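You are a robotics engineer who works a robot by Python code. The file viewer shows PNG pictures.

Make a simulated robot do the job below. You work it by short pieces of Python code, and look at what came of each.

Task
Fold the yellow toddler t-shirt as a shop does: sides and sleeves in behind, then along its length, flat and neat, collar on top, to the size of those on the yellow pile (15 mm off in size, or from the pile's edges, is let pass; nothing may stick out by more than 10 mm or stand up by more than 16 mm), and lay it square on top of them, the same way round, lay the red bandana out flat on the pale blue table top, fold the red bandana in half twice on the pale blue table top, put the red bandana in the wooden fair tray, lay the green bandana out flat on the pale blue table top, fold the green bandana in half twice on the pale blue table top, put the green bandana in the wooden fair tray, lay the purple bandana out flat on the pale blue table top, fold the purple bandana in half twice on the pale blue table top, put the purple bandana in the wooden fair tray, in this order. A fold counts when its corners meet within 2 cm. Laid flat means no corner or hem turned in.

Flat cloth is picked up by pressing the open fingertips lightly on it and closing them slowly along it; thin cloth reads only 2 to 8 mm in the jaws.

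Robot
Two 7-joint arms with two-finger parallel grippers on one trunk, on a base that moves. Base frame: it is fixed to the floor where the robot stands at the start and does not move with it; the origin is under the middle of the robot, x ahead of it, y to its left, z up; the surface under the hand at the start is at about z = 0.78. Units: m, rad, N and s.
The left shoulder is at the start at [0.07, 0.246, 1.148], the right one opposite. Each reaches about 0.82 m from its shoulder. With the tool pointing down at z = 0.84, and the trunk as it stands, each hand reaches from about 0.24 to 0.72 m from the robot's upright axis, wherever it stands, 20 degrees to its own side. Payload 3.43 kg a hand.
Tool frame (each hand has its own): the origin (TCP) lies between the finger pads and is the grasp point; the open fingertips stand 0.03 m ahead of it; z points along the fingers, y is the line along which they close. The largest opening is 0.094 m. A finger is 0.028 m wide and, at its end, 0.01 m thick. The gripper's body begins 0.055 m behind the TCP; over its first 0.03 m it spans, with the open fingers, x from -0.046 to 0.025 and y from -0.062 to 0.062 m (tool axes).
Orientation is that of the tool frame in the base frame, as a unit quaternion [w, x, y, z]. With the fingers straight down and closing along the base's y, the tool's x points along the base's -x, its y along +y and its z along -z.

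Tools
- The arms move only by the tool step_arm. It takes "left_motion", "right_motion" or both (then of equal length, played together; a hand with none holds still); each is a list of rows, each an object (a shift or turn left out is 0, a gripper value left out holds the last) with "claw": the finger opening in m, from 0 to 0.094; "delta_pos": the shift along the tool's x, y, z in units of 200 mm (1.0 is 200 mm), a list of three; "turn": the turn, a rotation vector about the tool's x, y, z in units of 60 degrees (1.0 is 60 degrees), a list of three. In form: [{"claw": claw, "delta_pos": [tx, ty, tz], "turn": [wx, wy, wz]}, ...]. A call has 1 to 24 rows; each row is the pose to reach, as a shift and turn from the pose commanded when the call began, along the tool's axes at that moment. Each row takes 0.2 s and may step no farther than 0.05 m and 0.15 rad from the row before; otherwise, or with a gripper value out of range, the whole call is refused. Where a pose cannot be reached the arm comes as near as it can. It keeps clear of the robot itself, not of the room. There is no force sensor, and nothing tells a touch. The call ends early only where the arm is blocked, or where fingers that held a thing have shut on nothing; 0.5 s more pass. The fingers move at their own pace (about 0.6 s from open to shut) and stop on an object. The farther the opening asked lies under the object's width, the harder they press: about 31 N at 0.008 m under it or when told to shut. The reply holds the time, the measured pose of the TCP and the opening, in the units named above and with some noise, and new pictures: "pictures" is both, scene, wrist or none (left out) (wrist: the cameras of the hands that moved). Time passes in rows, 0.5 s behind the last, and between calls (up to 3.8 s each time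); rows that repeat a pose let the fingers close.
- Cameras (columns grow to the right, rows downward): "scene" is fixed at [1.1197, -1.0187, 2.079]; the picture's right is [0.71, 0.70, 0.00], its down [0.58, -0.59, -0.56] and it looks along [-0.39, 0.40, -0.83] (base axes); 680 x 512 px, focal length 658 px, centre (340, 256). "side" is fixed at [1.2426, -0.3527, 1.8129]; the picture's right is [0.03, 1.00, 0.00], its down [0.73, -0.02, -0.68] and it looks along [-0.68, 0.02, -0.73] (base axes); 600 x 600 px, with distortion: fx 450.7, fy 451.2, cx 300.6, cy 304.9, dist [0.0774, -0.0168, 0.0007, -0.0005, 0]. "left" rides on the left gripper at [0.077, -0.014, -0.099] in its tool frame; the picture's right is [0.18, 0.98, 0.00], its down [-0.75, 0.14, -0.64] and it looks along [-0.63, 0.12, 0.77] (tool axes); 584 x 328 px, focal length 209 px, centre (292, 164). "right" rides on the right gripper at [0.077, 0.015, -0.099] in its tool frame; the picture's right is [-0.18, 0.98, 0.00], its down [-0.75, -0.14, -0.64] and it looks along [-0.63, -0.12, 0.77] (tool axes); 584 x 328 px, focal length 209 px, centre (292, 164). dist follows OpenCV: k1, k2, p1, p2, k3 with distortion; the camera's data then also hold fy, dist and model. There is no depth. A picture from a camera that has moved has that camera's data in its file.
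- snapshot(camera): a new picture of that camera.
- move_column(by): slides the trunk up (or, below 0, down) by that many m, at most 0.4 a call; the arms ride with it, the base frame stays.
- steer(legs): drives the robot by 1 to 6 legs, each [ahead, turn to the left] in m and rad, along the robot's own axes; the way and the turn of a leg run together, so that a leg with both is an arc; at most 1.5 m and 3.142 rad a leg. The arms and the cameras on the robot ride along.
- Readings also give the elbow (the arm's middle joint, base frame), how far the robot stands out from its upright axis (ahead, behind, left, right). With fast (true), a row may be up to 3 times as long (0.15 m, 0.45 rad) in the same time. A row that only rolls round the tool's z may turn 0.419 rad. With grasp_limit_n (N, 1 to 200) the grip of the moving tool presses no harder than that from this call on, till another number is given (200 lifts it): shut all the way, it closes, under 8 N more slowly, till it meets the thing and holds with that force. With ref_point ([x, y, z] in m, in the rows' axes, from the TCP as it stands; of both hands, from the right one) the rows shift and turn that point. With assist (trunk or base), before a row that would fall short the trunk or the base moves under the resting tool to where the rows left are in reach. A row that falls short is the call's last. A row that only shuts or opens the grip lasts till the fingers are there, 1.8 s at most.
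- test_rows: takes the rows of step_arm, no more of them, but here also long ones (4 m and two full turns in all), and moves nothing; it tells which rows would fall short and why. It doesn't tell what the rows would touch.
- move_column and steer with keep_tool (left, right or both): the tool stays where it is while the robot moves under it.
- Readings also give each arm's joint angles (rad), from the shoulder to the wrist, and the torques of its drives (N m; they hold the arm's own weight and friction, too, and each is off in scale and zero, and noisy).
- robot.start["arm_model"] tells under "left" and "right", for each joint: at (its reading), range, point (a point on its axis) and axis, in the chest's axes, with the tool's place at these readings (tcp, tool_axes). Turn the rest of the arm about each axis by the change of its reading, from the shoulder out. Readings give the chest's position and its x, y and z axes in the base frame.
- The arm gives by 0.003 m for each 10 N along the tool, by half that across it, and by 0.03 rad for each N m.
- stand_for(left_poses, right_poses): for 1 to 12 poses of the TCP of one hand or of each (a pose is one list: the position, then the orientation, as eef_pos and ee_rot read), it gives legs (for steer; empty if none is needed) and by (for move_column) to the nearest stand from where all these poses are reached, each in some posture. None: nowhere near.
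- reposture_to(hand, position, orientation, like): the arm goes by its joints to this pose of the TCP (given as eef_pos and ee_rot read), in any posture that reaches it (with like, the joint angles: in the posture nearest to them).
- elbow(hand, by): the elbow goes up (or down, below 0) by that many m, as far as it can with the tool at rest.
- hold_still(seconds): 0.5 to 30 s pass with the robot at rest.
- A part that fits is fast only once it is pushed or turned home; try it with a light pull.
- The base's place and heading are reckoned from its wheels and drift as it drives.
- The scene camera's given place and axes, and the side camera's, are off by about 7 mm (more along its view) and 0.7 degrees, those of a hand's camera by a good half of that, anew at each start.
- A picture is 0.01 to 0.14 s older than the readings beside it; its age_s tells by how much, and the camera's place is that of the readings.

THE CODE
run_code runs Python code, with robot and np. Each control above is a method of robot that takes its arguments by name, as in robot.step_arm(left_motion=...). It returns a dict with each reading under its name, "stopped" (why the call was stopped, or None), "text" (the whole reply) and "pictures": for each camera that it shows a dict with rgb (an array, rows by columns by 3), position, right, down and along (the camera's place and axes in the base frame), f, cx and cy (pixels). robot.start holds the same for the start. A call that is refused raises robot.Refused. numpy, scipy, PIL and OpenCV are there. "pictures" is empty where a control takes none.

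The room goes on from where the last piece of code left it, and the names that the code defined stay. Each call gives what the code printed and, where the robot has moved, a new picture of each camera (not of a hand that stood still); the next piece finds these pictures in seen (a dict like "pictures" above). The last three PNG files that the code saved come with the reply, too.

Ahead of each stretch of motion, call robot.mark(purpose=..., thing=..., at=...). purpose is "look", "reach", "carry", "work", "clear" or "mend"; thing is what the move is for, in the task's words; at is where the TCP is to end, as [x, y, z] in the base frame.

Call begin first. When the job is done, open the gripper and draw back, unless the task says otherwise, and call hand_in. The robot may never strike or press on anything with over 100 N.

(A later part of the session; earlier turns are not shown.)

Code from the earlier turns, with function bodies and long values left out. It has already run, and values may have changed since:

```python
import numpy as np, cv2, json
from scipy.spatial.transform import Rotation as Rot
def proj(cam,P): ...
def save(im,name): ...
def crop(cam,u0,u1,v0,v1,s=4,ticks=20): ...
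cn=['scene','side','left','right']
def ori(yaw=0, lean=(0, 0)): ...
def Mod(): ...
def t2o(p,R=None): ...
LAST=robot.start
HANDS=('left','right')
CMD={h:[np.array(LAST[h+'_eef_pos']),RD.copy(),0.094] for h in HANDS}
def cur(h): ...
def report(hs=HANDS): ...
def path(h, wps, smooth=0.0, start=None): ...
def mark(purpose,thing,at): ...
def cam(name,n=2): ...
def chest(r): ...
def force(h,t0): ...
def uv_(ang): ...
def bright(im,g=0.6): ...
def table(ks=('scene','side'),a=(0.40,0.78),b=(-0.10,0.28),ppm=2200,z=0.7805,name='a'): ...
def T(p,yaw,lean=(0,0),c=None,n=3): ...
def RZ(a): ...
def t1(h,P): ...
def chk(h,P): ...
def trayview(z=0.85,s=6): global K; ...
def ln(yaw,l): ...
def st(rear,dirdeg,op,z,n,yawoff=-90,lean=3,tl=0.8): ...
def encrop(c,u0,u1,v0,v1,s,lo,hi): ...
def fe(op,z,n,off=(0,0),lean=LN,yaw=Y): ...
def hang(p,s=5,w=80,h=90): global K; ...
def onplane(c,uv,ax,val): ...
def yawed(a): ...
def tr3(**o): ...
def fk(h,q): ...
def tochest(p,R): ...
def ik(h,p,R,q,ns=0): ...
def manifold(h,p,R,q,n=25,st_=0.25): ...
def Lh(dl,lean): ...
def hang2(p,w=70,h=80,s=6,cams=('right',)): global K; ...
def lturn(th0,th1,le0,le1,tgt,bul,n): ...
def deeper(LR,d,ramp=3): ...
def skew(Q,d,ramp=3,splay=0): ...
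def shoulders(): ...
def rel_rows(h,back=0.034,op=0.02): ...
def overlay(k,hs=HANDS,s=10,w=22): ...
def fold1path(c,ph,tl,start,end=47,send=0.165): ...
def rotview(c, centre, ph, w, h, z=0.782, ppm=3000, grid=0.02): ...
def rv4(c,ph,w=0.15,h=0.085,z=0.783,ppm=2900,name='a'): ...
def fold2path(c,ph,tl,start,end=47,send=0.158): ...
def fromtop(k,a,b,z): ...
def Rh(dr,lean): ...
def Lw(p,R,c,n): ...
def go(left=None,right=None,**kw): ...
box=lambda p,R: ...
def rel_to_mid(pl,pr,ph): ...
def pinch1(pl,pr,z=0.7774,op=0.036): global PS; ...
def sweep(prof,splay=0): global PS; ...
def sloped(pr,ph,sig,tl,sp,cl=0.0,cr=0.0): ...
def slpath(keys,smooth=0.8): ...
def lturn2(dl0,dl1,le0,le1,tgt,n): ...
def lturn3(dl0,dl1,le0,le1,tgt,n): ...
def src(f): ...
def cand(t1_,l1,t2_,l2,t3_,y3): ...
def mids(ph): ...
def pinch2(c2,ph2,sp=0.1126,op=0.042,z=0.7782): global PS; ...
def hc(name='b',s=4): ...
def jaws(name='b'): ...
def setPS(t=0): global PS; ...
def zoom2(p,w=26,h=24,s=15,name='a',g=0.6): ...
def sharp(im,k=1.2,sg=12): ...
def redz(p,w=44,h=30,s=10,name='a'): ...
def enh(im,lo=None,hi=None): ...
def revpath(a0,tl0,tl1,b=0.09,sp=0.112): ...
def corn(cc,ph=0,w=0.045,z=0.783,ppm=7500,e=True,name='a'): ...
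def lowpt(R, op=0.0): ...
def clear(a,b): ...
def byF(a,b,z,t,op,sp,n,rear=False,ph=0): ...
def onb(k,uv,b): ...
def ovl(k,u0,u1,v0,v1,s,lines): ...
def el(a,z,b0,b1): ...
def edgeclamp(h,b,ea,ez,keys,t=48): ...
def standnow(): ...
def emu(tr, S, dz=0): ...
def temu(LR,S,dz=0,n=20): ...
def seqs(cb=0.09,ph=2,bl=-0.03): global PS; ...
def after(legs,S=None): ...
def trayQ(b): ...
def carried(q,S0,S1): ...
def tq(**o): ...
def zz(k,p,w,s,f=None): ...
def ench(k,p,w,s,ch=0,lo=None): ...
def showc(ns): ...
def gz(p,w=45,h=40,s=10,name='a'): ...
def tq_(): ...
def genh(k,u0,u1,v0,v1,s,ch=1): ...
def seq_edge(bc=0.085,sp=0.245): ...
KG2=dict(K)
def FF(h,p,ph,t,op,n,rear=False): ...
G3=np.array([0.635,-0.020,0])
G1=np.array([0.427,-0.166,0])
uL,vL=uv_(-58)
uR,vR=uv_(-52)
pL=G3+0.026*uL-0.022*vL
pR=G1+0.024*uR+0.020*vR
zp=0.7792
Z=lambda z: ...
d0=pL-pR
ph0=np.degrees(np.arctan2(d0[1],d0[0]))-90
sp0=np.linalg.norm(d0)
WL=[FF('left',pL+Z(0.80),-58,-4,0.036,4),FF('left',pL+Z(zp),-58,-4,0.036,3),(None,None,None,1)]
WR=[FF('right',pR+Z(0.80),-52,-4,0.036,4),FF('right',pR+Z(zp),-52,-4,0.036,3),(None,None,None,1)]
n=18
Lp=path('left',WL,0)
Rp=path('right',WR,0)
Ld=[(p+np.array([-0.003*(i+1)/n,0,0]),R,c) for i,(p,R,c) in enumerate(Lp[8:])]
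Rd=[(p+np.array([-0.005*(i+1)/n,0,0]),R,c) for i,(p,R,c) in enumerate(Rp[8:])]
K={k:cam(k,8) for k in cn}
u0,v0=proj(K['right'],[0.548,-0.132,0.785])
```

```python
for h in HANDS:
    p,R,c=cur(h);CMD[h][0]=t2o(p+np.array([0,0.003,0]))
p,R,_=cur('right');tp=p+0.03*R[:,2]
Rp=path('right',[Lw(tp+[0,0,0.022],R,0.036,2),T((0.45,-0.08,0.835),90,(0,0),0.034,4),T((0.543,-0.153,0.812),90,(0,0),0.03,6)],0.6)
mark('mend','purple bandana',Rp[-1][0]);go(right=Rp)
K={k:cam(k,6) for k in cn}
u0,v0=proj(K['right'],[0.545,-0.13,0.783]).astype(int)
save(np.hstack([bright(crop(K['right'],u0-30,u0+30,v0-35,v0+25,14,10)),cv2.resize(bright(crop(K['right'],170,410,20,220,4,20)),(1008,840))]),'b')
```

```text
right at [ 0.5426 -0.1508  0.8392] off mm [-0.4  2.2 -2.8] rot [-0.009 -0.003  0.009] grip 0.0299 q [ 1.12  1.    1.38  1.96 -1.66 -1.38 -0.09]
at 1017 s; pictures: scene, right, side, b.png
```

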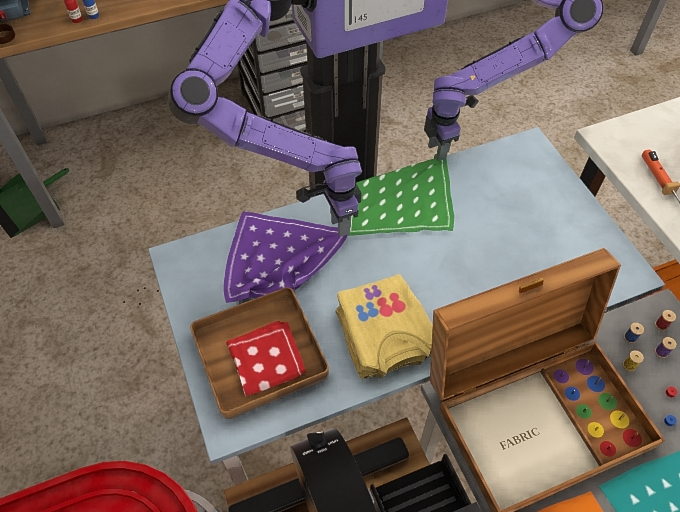

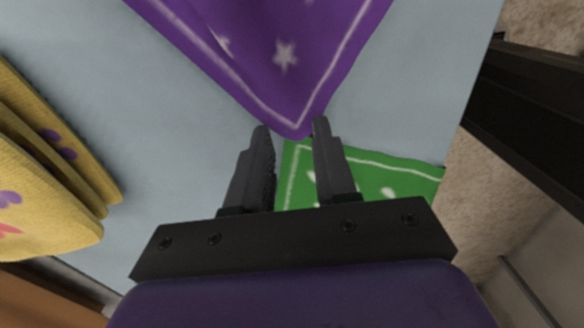

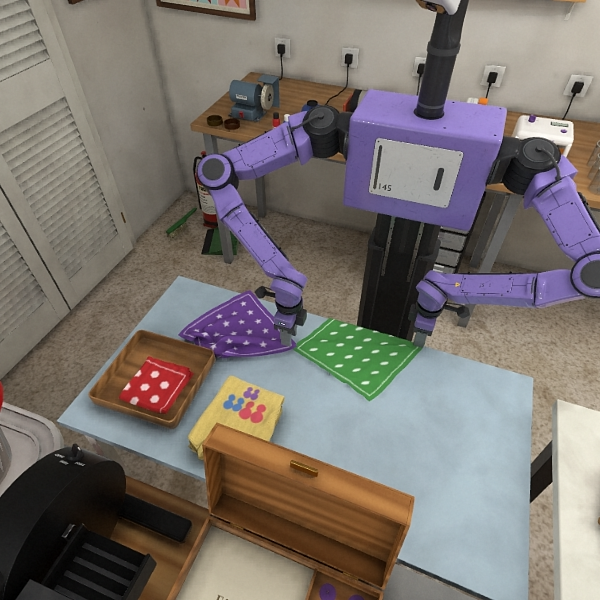

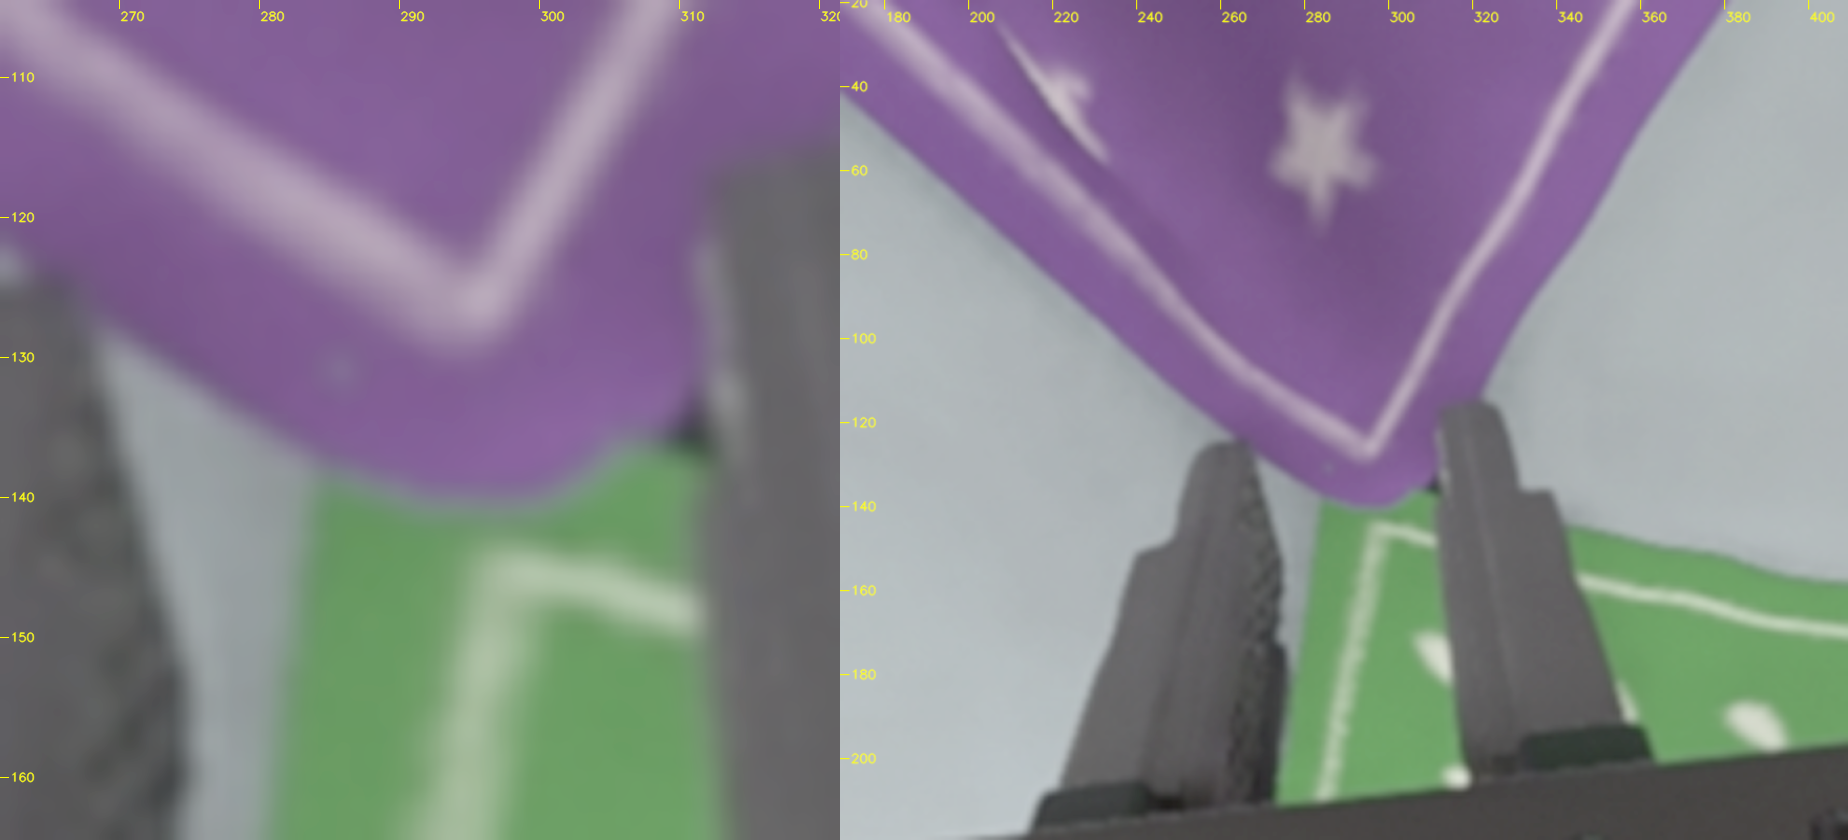

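```python
Rp=path('right',[T((0.5435,-0.166,0.795),90,(0,0),0.014,3),T((0.5435,-0.167,0.779),90,(0,0),0.014,2),(None,None,None,1)],0)
p,R,c=cur('left')
Lp=path('left',[(None,None,None,6),(p+[0.002,0.03,0],R,c,6)],0)
go(Lp,Rp)
K={k:cam(k,5) for k in cn}
save(np.hstack([bright(crop(K[h],190,400,50,210,4,10)) for h in HANDS]),'b')
table(ks=('side','scene'),a=(0.36,0.74),b=(-0.2,0.26),ppm=1900,name='a')
```

```text
left at [0.3913 0.224  0.8128] off mm [0.9 1.  2.4] rot [ 0.004 -0.01  -0.   ] grip 0.036 q [ 1.23  0.83  0.96  2.22 -1.92 -1.3   0.42]
right at [ 0.5432 -0.1646  0.81  ] off mm [-0.3  2.4  1. ] rot [-0.006 -0.001  0.01 ] grip 0.0139 q [ 1.06  0.99  1.38  1.88 -1.72 -1.29 -0.17]
at 1020 s; pictures: scene, right, left, side, b.png, a.png
```

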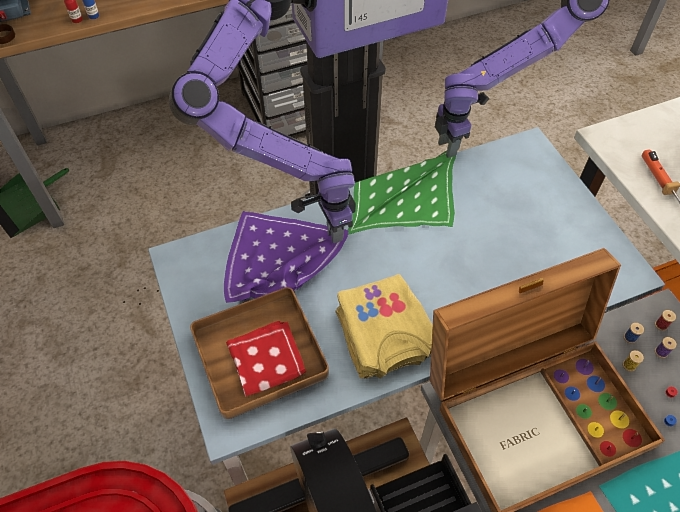

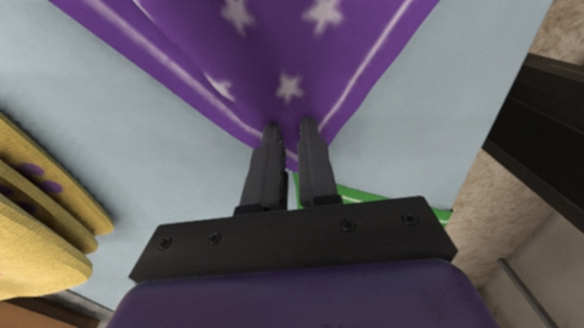

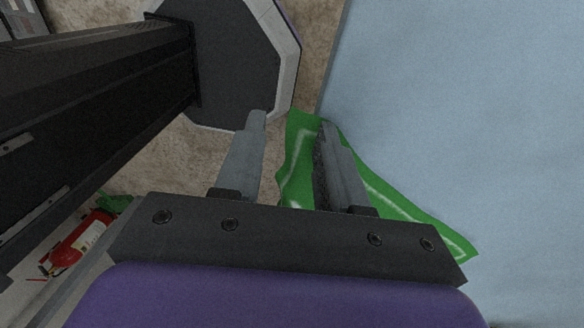

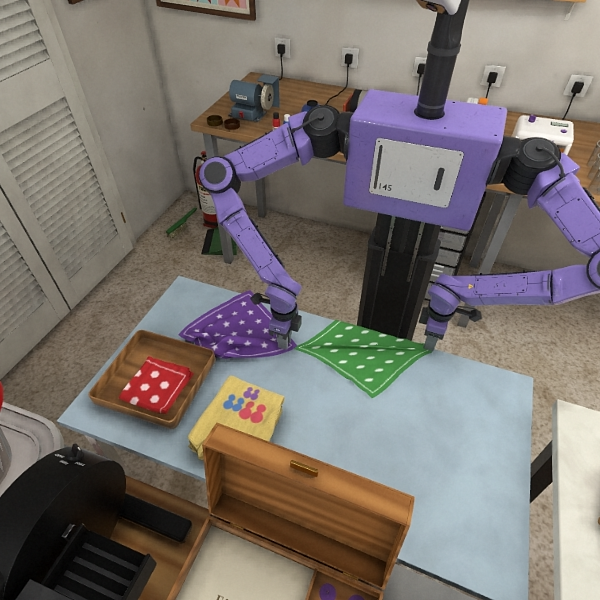

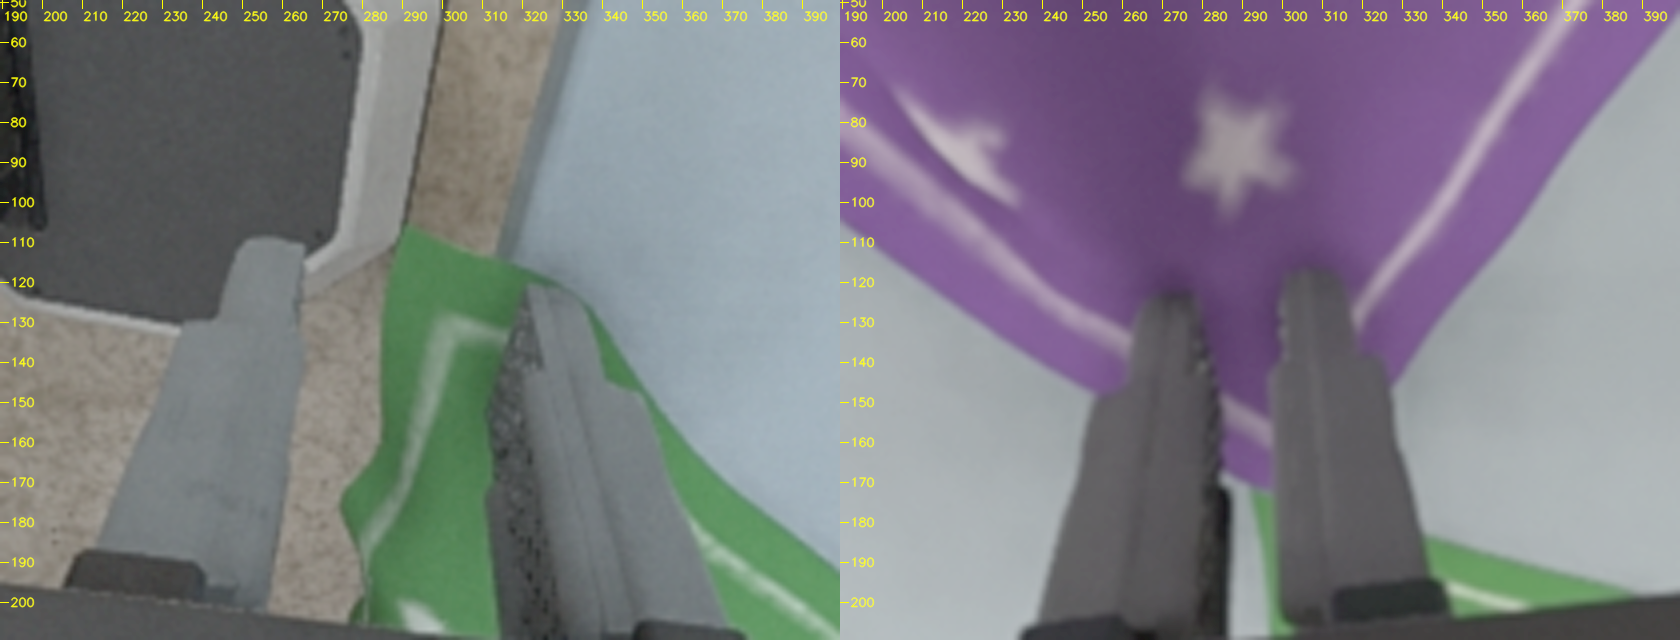

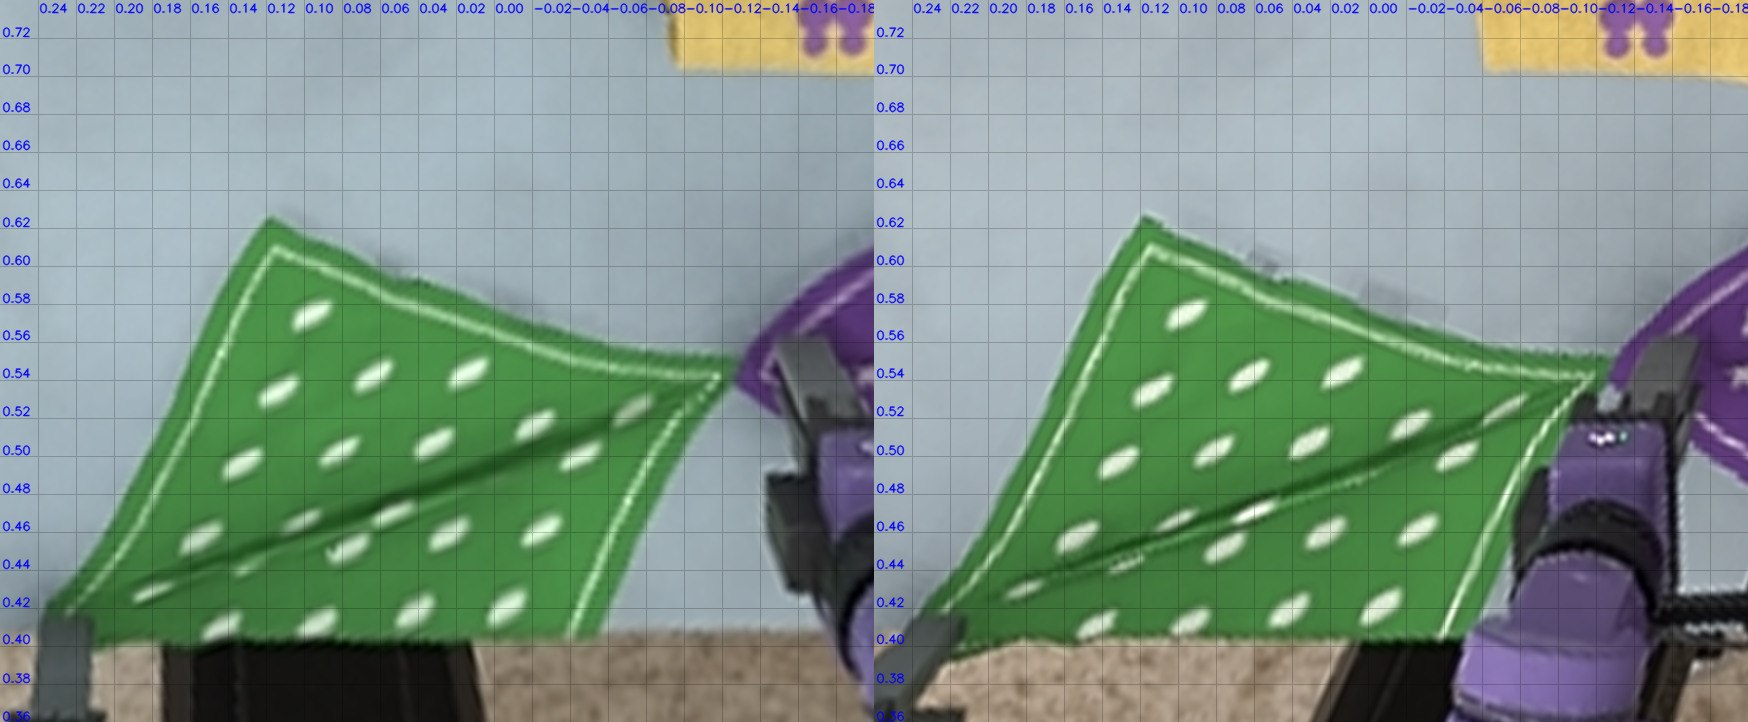

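```python
print([k for k in LAST if 'torq' in k]);t0={k:np.array(LAST[k]) for k in LAST if 'torq' in k}
p,R,c=cur('right')
go(right=path('right',[(p+[0.008,-0.024,0],R,c,5)],0))
print({k:np.round(np.array(LAST[k])-t0[k],2) for k in t0});report()
K={k:cam(k,5) for k in cn}
save(np.hstack([bright(crop(K[h],190,400,50,210,4,10)) for h in HANDS]),'b')
table(ks=('side','scene'),a=(0.36,0.74),b=(-0.22,0.26),ppm=1900,name='a')
```

```text
['left_joint torques', 'right_joint torques']
right at [ 0.5512 -0.1858  0.8099] off mm [-0.3  5.2  0.9] rot [0.    0.    0.009] grip 0.0142 q [ 1.07  1.03  1.38  1.86 -1.69 -1.26 -0.25]
{'left_joint torques': array([-1.29, -0.18,  0.93,  0.62,  0.12, -0.02,  0.02]), 'right_joint torques': array([ 0.91,  2.89, -0.07, -2.32, -0.55, -0.67, -0.1 ])}
left at [0.3912 0.2244 0.8128] off mm [0.9 1.4 2.4] rot [ 0.004 -0.01  -0.   ] grip 0.036 q [ 1.23  0.83  0.96  2.22 -1.92 -1.3   0.42]
right at [ 0.5512 -0.1858  0.8099] off mm [-0.3  5.2  0.9] rot [0.    0.    0.009] grip 0.0142 q [ 1.07  1.03  1.38  1.86 -1.69 -1.26 -0.25]
at 1021 s; pictures: scene, right, side, b.png, a.png
```

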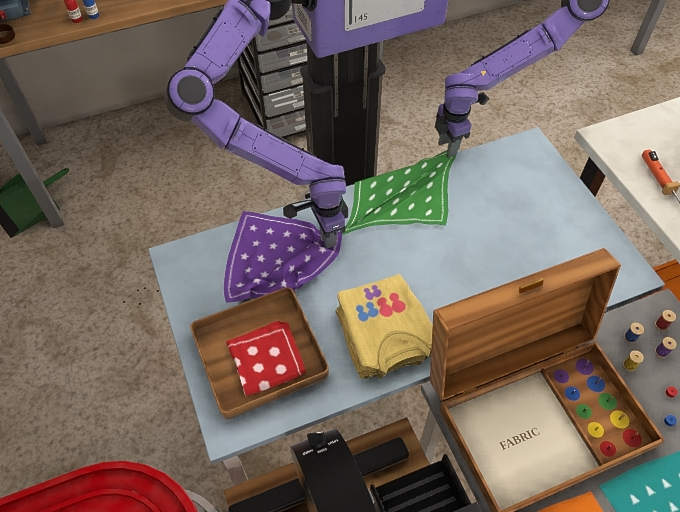

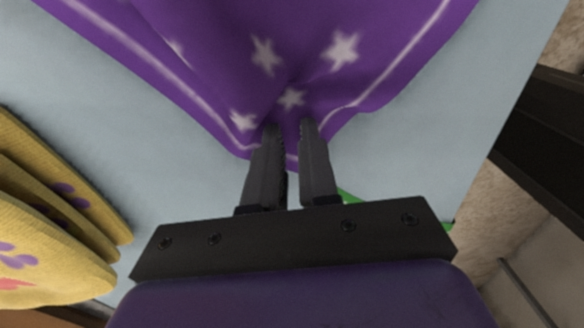

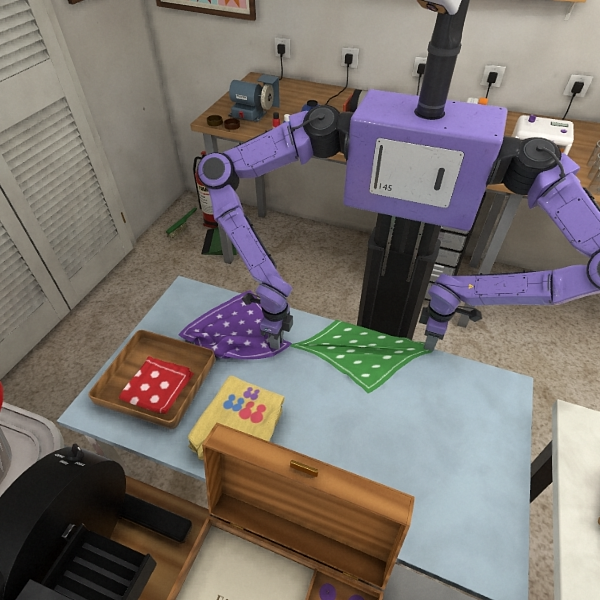

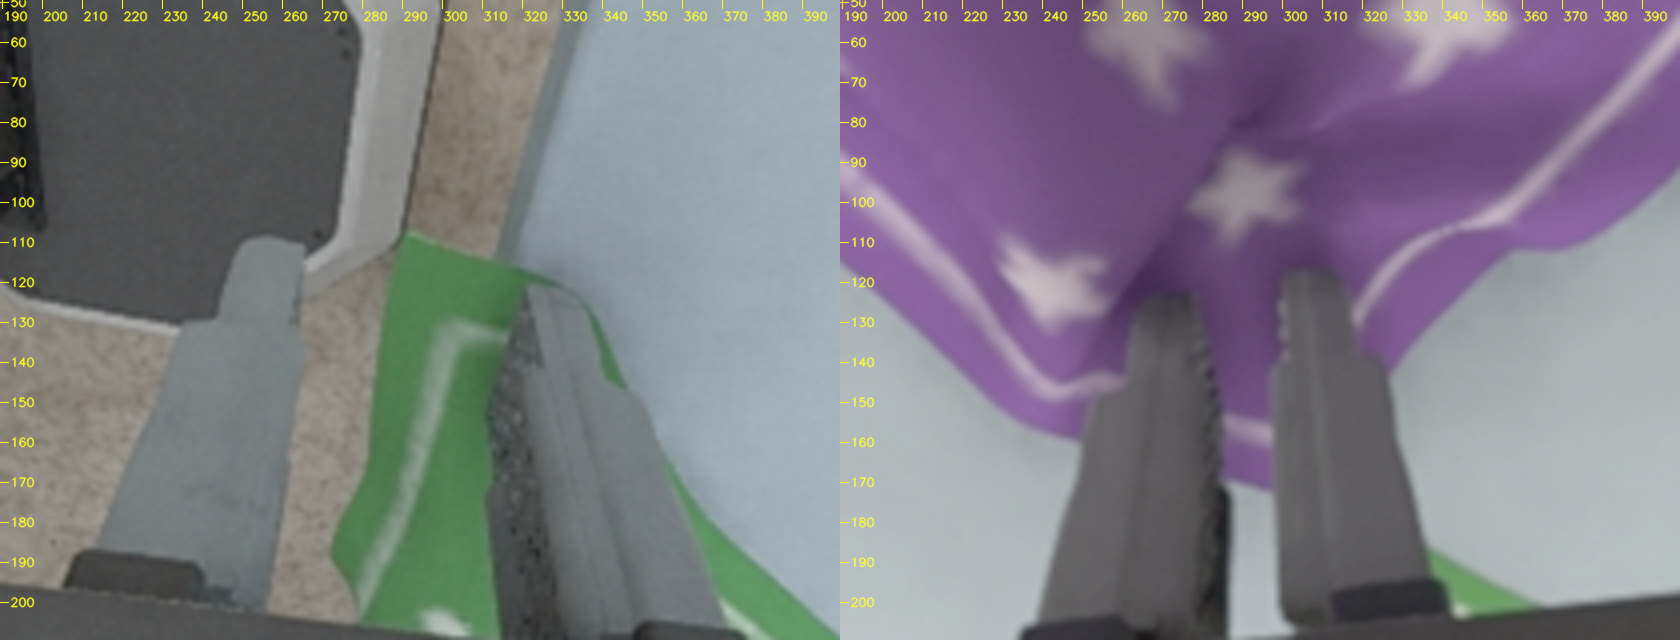

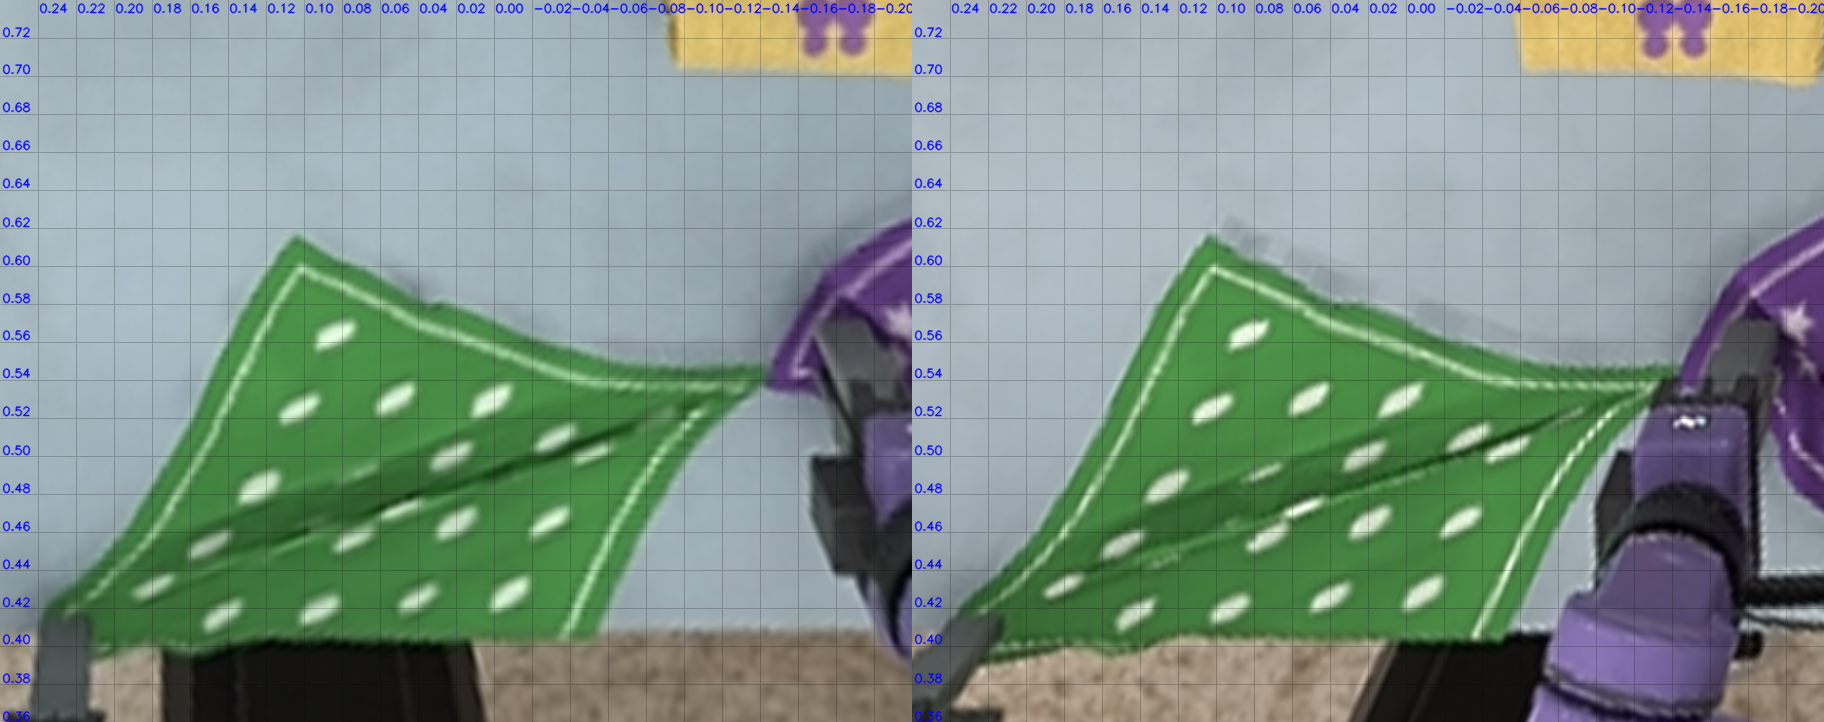

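```python
print(src(force))
def fest(h,dt):
    q=np.array(LAST[h+'_joint angles']);P_,R_,ax,pt=fk(h,q);P_=P_+0.03*R_[:,2]
    J=np.cross(ax,P_-pt);F,res,_,_=np.linalg.lstsq(J,dt,rcond=None)
    pc,Rc=chest(LAST);return np.round(Mod()[0]@Rc@F,1),np.round(dt-J@F,2)
for h in HANDS: print(h,fest(h,np.array(LAST[h+'_joint torques'])-t0[h+'_joint torques']))
K={k:cam(k,8) for k in cn}
gz([0.54,-0.14,0.785],w=22,h=20,s=20,name='a')
```

```text
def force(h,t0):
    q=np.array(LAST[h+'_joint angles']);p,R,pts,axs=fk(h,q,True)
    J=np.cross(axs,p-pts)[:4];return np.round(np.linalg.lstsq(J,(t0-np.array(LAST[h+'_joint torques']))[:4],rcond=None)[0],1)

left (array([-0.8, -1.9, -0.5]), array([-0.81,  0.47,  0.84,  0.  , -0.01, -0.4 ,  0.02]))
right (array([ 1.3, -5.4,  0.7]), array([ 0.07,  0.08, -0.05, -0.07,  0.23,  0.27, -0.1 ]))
at 1021 s; pictures: a.png
```

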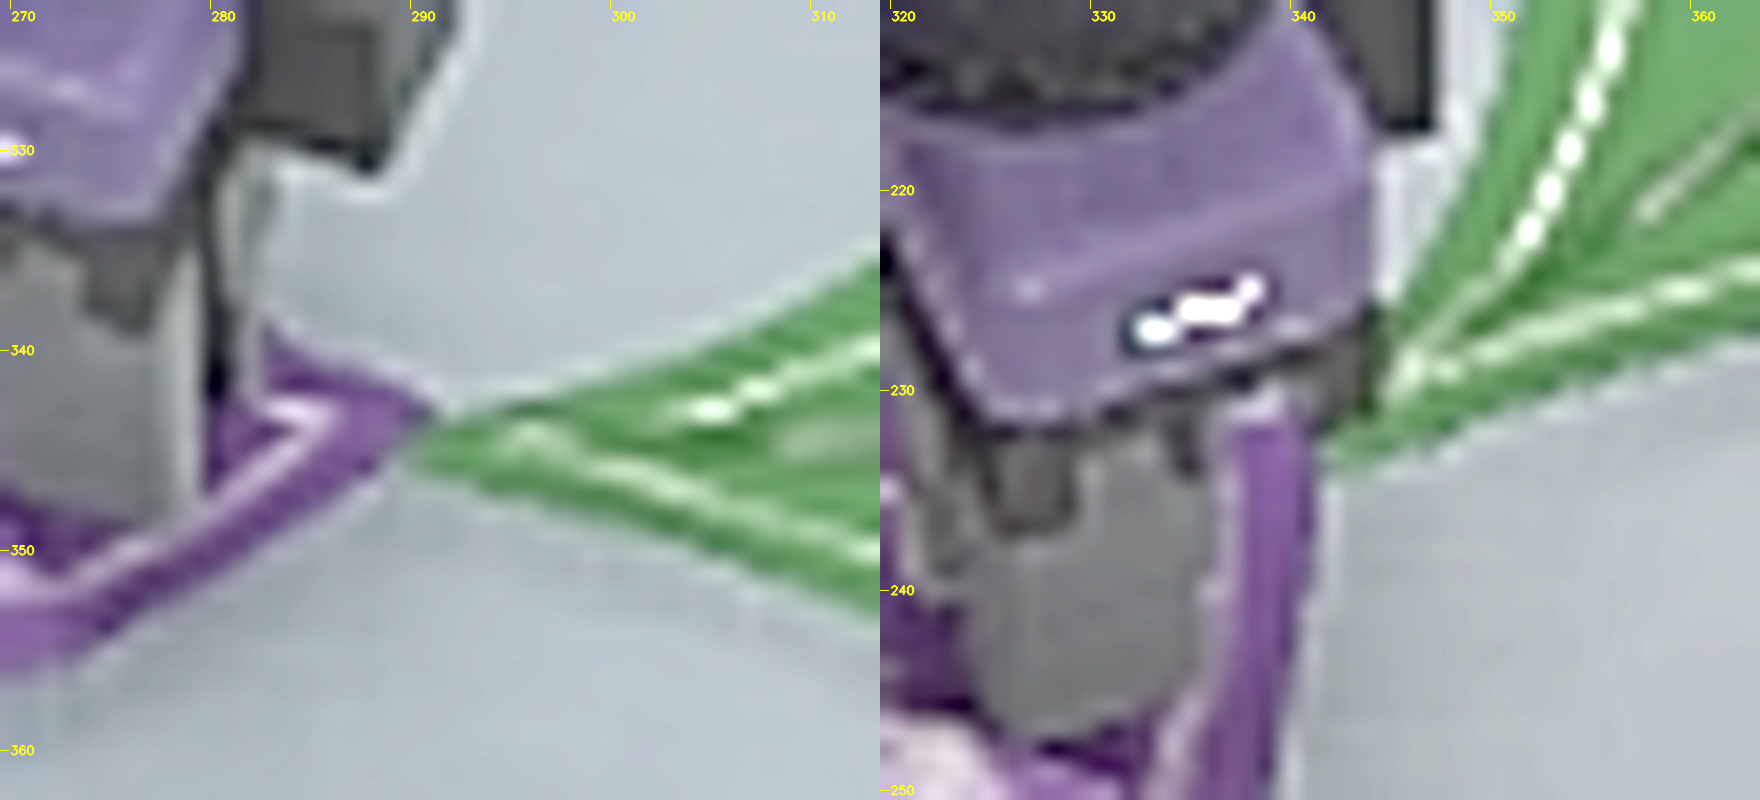

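```python
t0={k:np.array(LAST[k]) for k in LAST if 'torq' in k}
p,R,c=cur('left');mark('mend','green bandana',p+[0.002,0.026,0])
go(path('left',[(p+[0.002,0.026,-0.0005],R,c,5)],0))
for h in HANDS: print(h,fest(h,np.array(LAST[h+'_joint torques'])-t0[h+'_joint torques']))
K={k:cam(k,5) for k in cn}
save(np.hstack([bright(crop(K[h],190,400,50,210,4,10)) for h in HANDS]),'b')
table(ks=('side','scene'),a=(0.36,0.74),b=(-0.22,0.28),ppm=1800,name='a')
```

```text
left at [0.3934 0.249  0.8126] off mm [1.  0.  2.7] rot [-0.002 -0.011 -0.001] grip 0.036 q [ 1.23  0.93  0.95  2.24 -1.95 -1.27  0.33]
left (array([ 0.2,  4.2, -2.6]), array([ 0.04,  0.13, -0.03,  0.01, -0.04,  0.26, -0.04]))
right (array([-0.9,  0.8, -0.7]), array([-0.12, -0.04,  0.11,  0.08, -0.24, -0.21,  0.04]))
at 1023 s; pictures: scene, left, side, b.png, a.png
```

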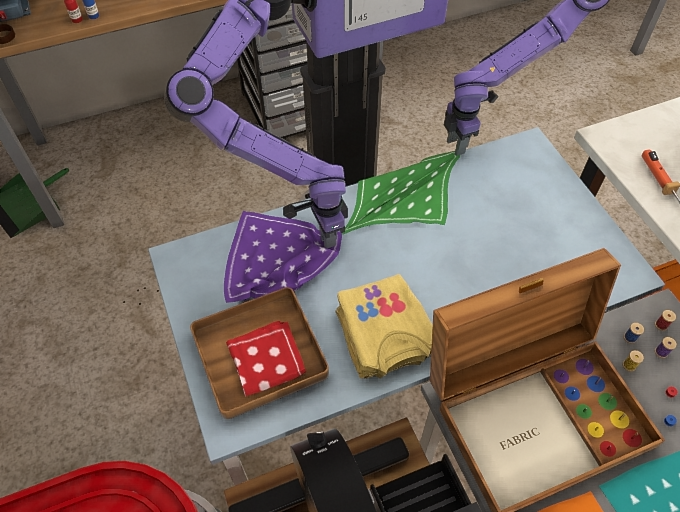

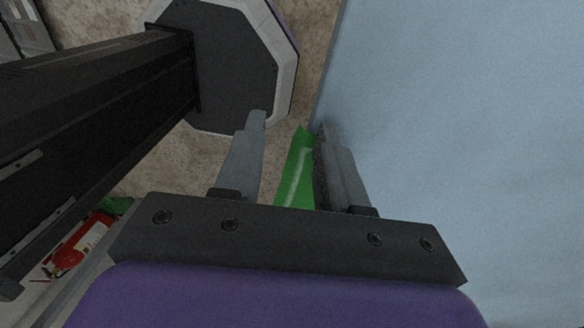

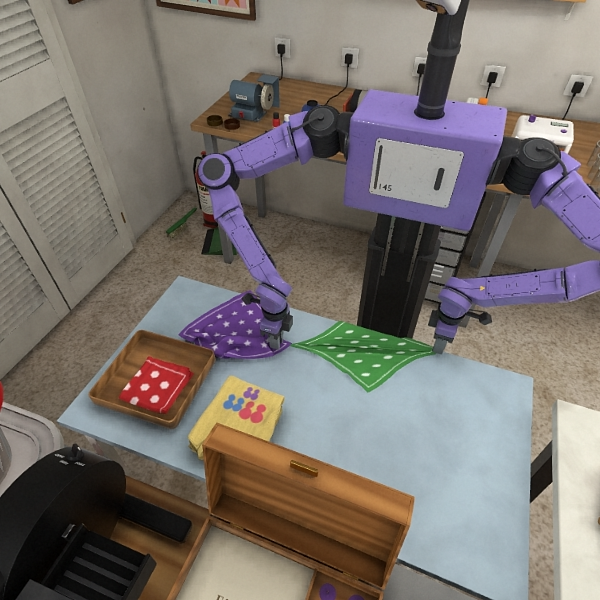

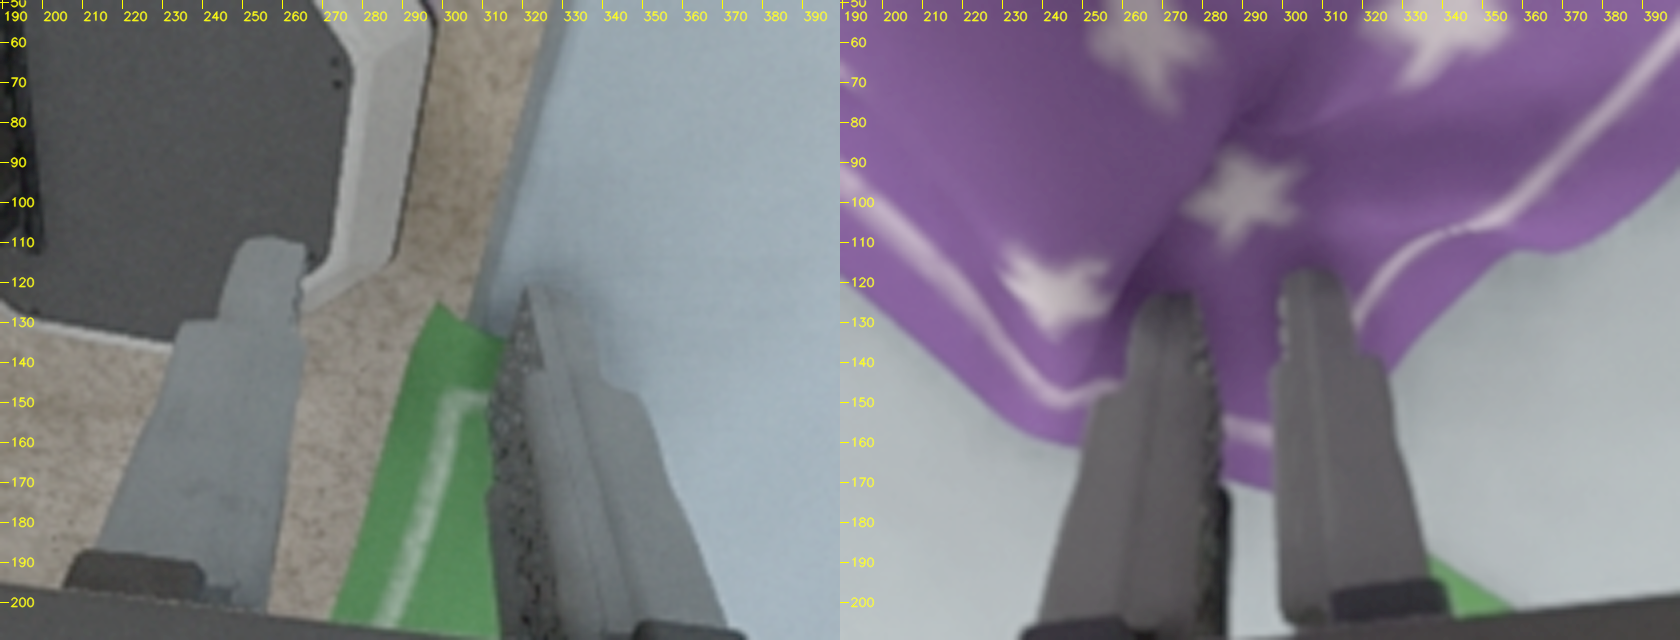

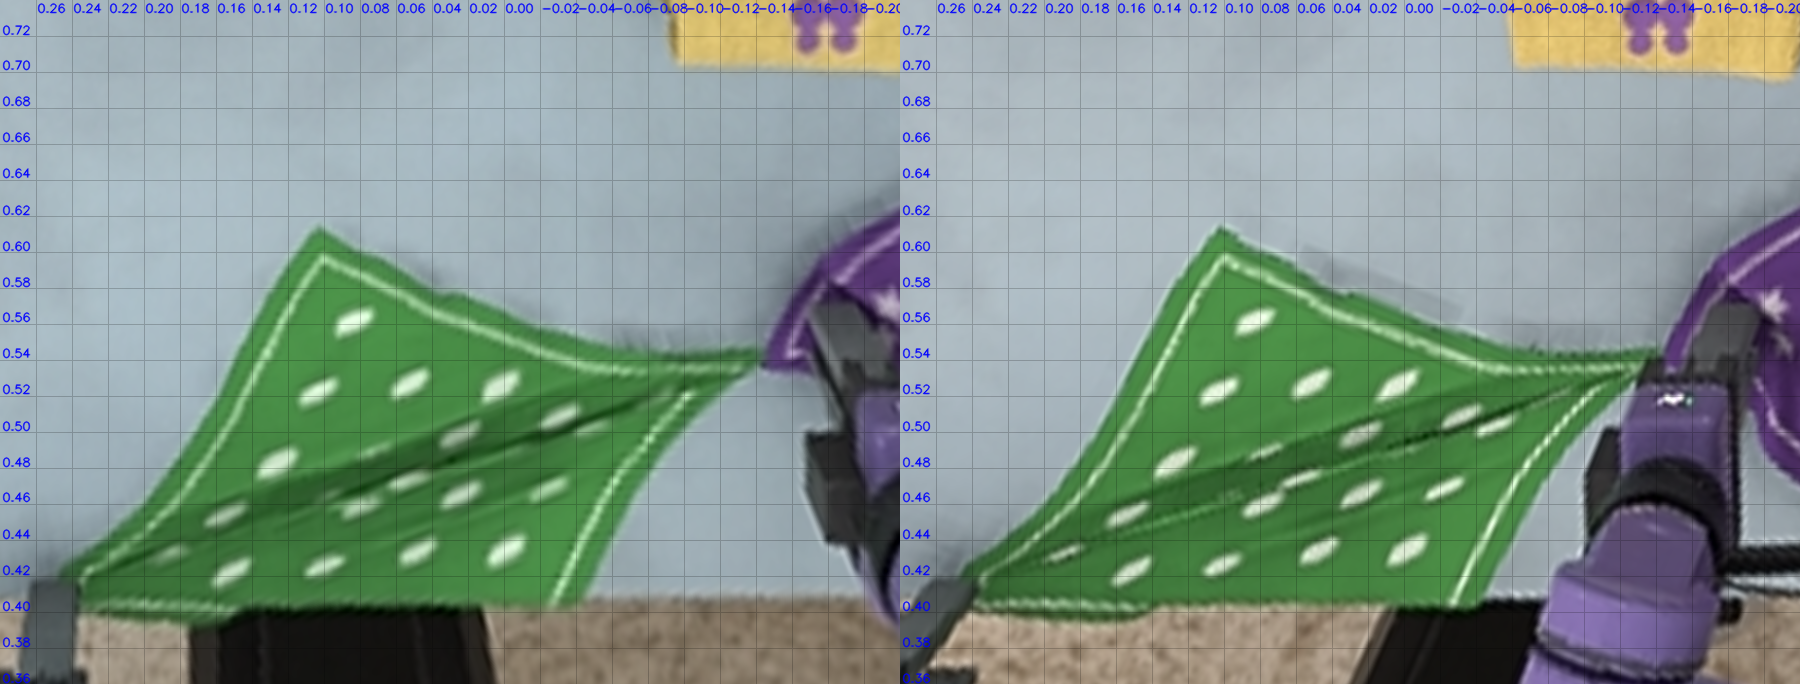

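```python
p,R,c=cur('left');f0=p+0.03*R[:,2]+0.018*np.array([np.cos(np.radians(4)),0,-np.sin(np.radians(4))]);print(f0)
Lp=path('left',[FF('left',(0.42,0.222,0.779),2,-4,0.036,3),FF('left',(0.50,0.205,0.779),12,-4,0.036,5),FF('left',(0.565,0.205,0.779),24,-4,0.036,4),(None,None,None,1),FF('left',(0.565,0.20,0.80),24,-4,0.036,2),T((0.55,0.06,0.83),-85,(0,0),0.02,5),T((0.547,-0.05,0.815),-90,(0,0),0.012,5)],0)
print(chk('left',Lp),t1('left',Lp),clear(Lp[-1],cur('right')))
go(Lp)
K={k:cam(k,5) for k in cn}
save(np.hstack([bright(crop(K[h],190,400,50,210,4,10)) for h in HANDS]),'b')
table(ks=('side','scene'),a=(0.36,0.78),b=(-0.22,0.28),ppm=1800,name='a')
```

```text
[0.4082 0.249  0.7787]
[0.027 0.068] every row is in reach 0.05
left at [ 0.5486 -0.0474  0.8446] off mm [ 1.6  2.6 -0.4] rot [ 0.009 -0.001  0.006] grip 0.011 q [ 1.24 -0.12  1.25  1.24 -1.39 -1.44  0.29]
at 1030 s; pictures: scene, left, side, b.png, a.png
```

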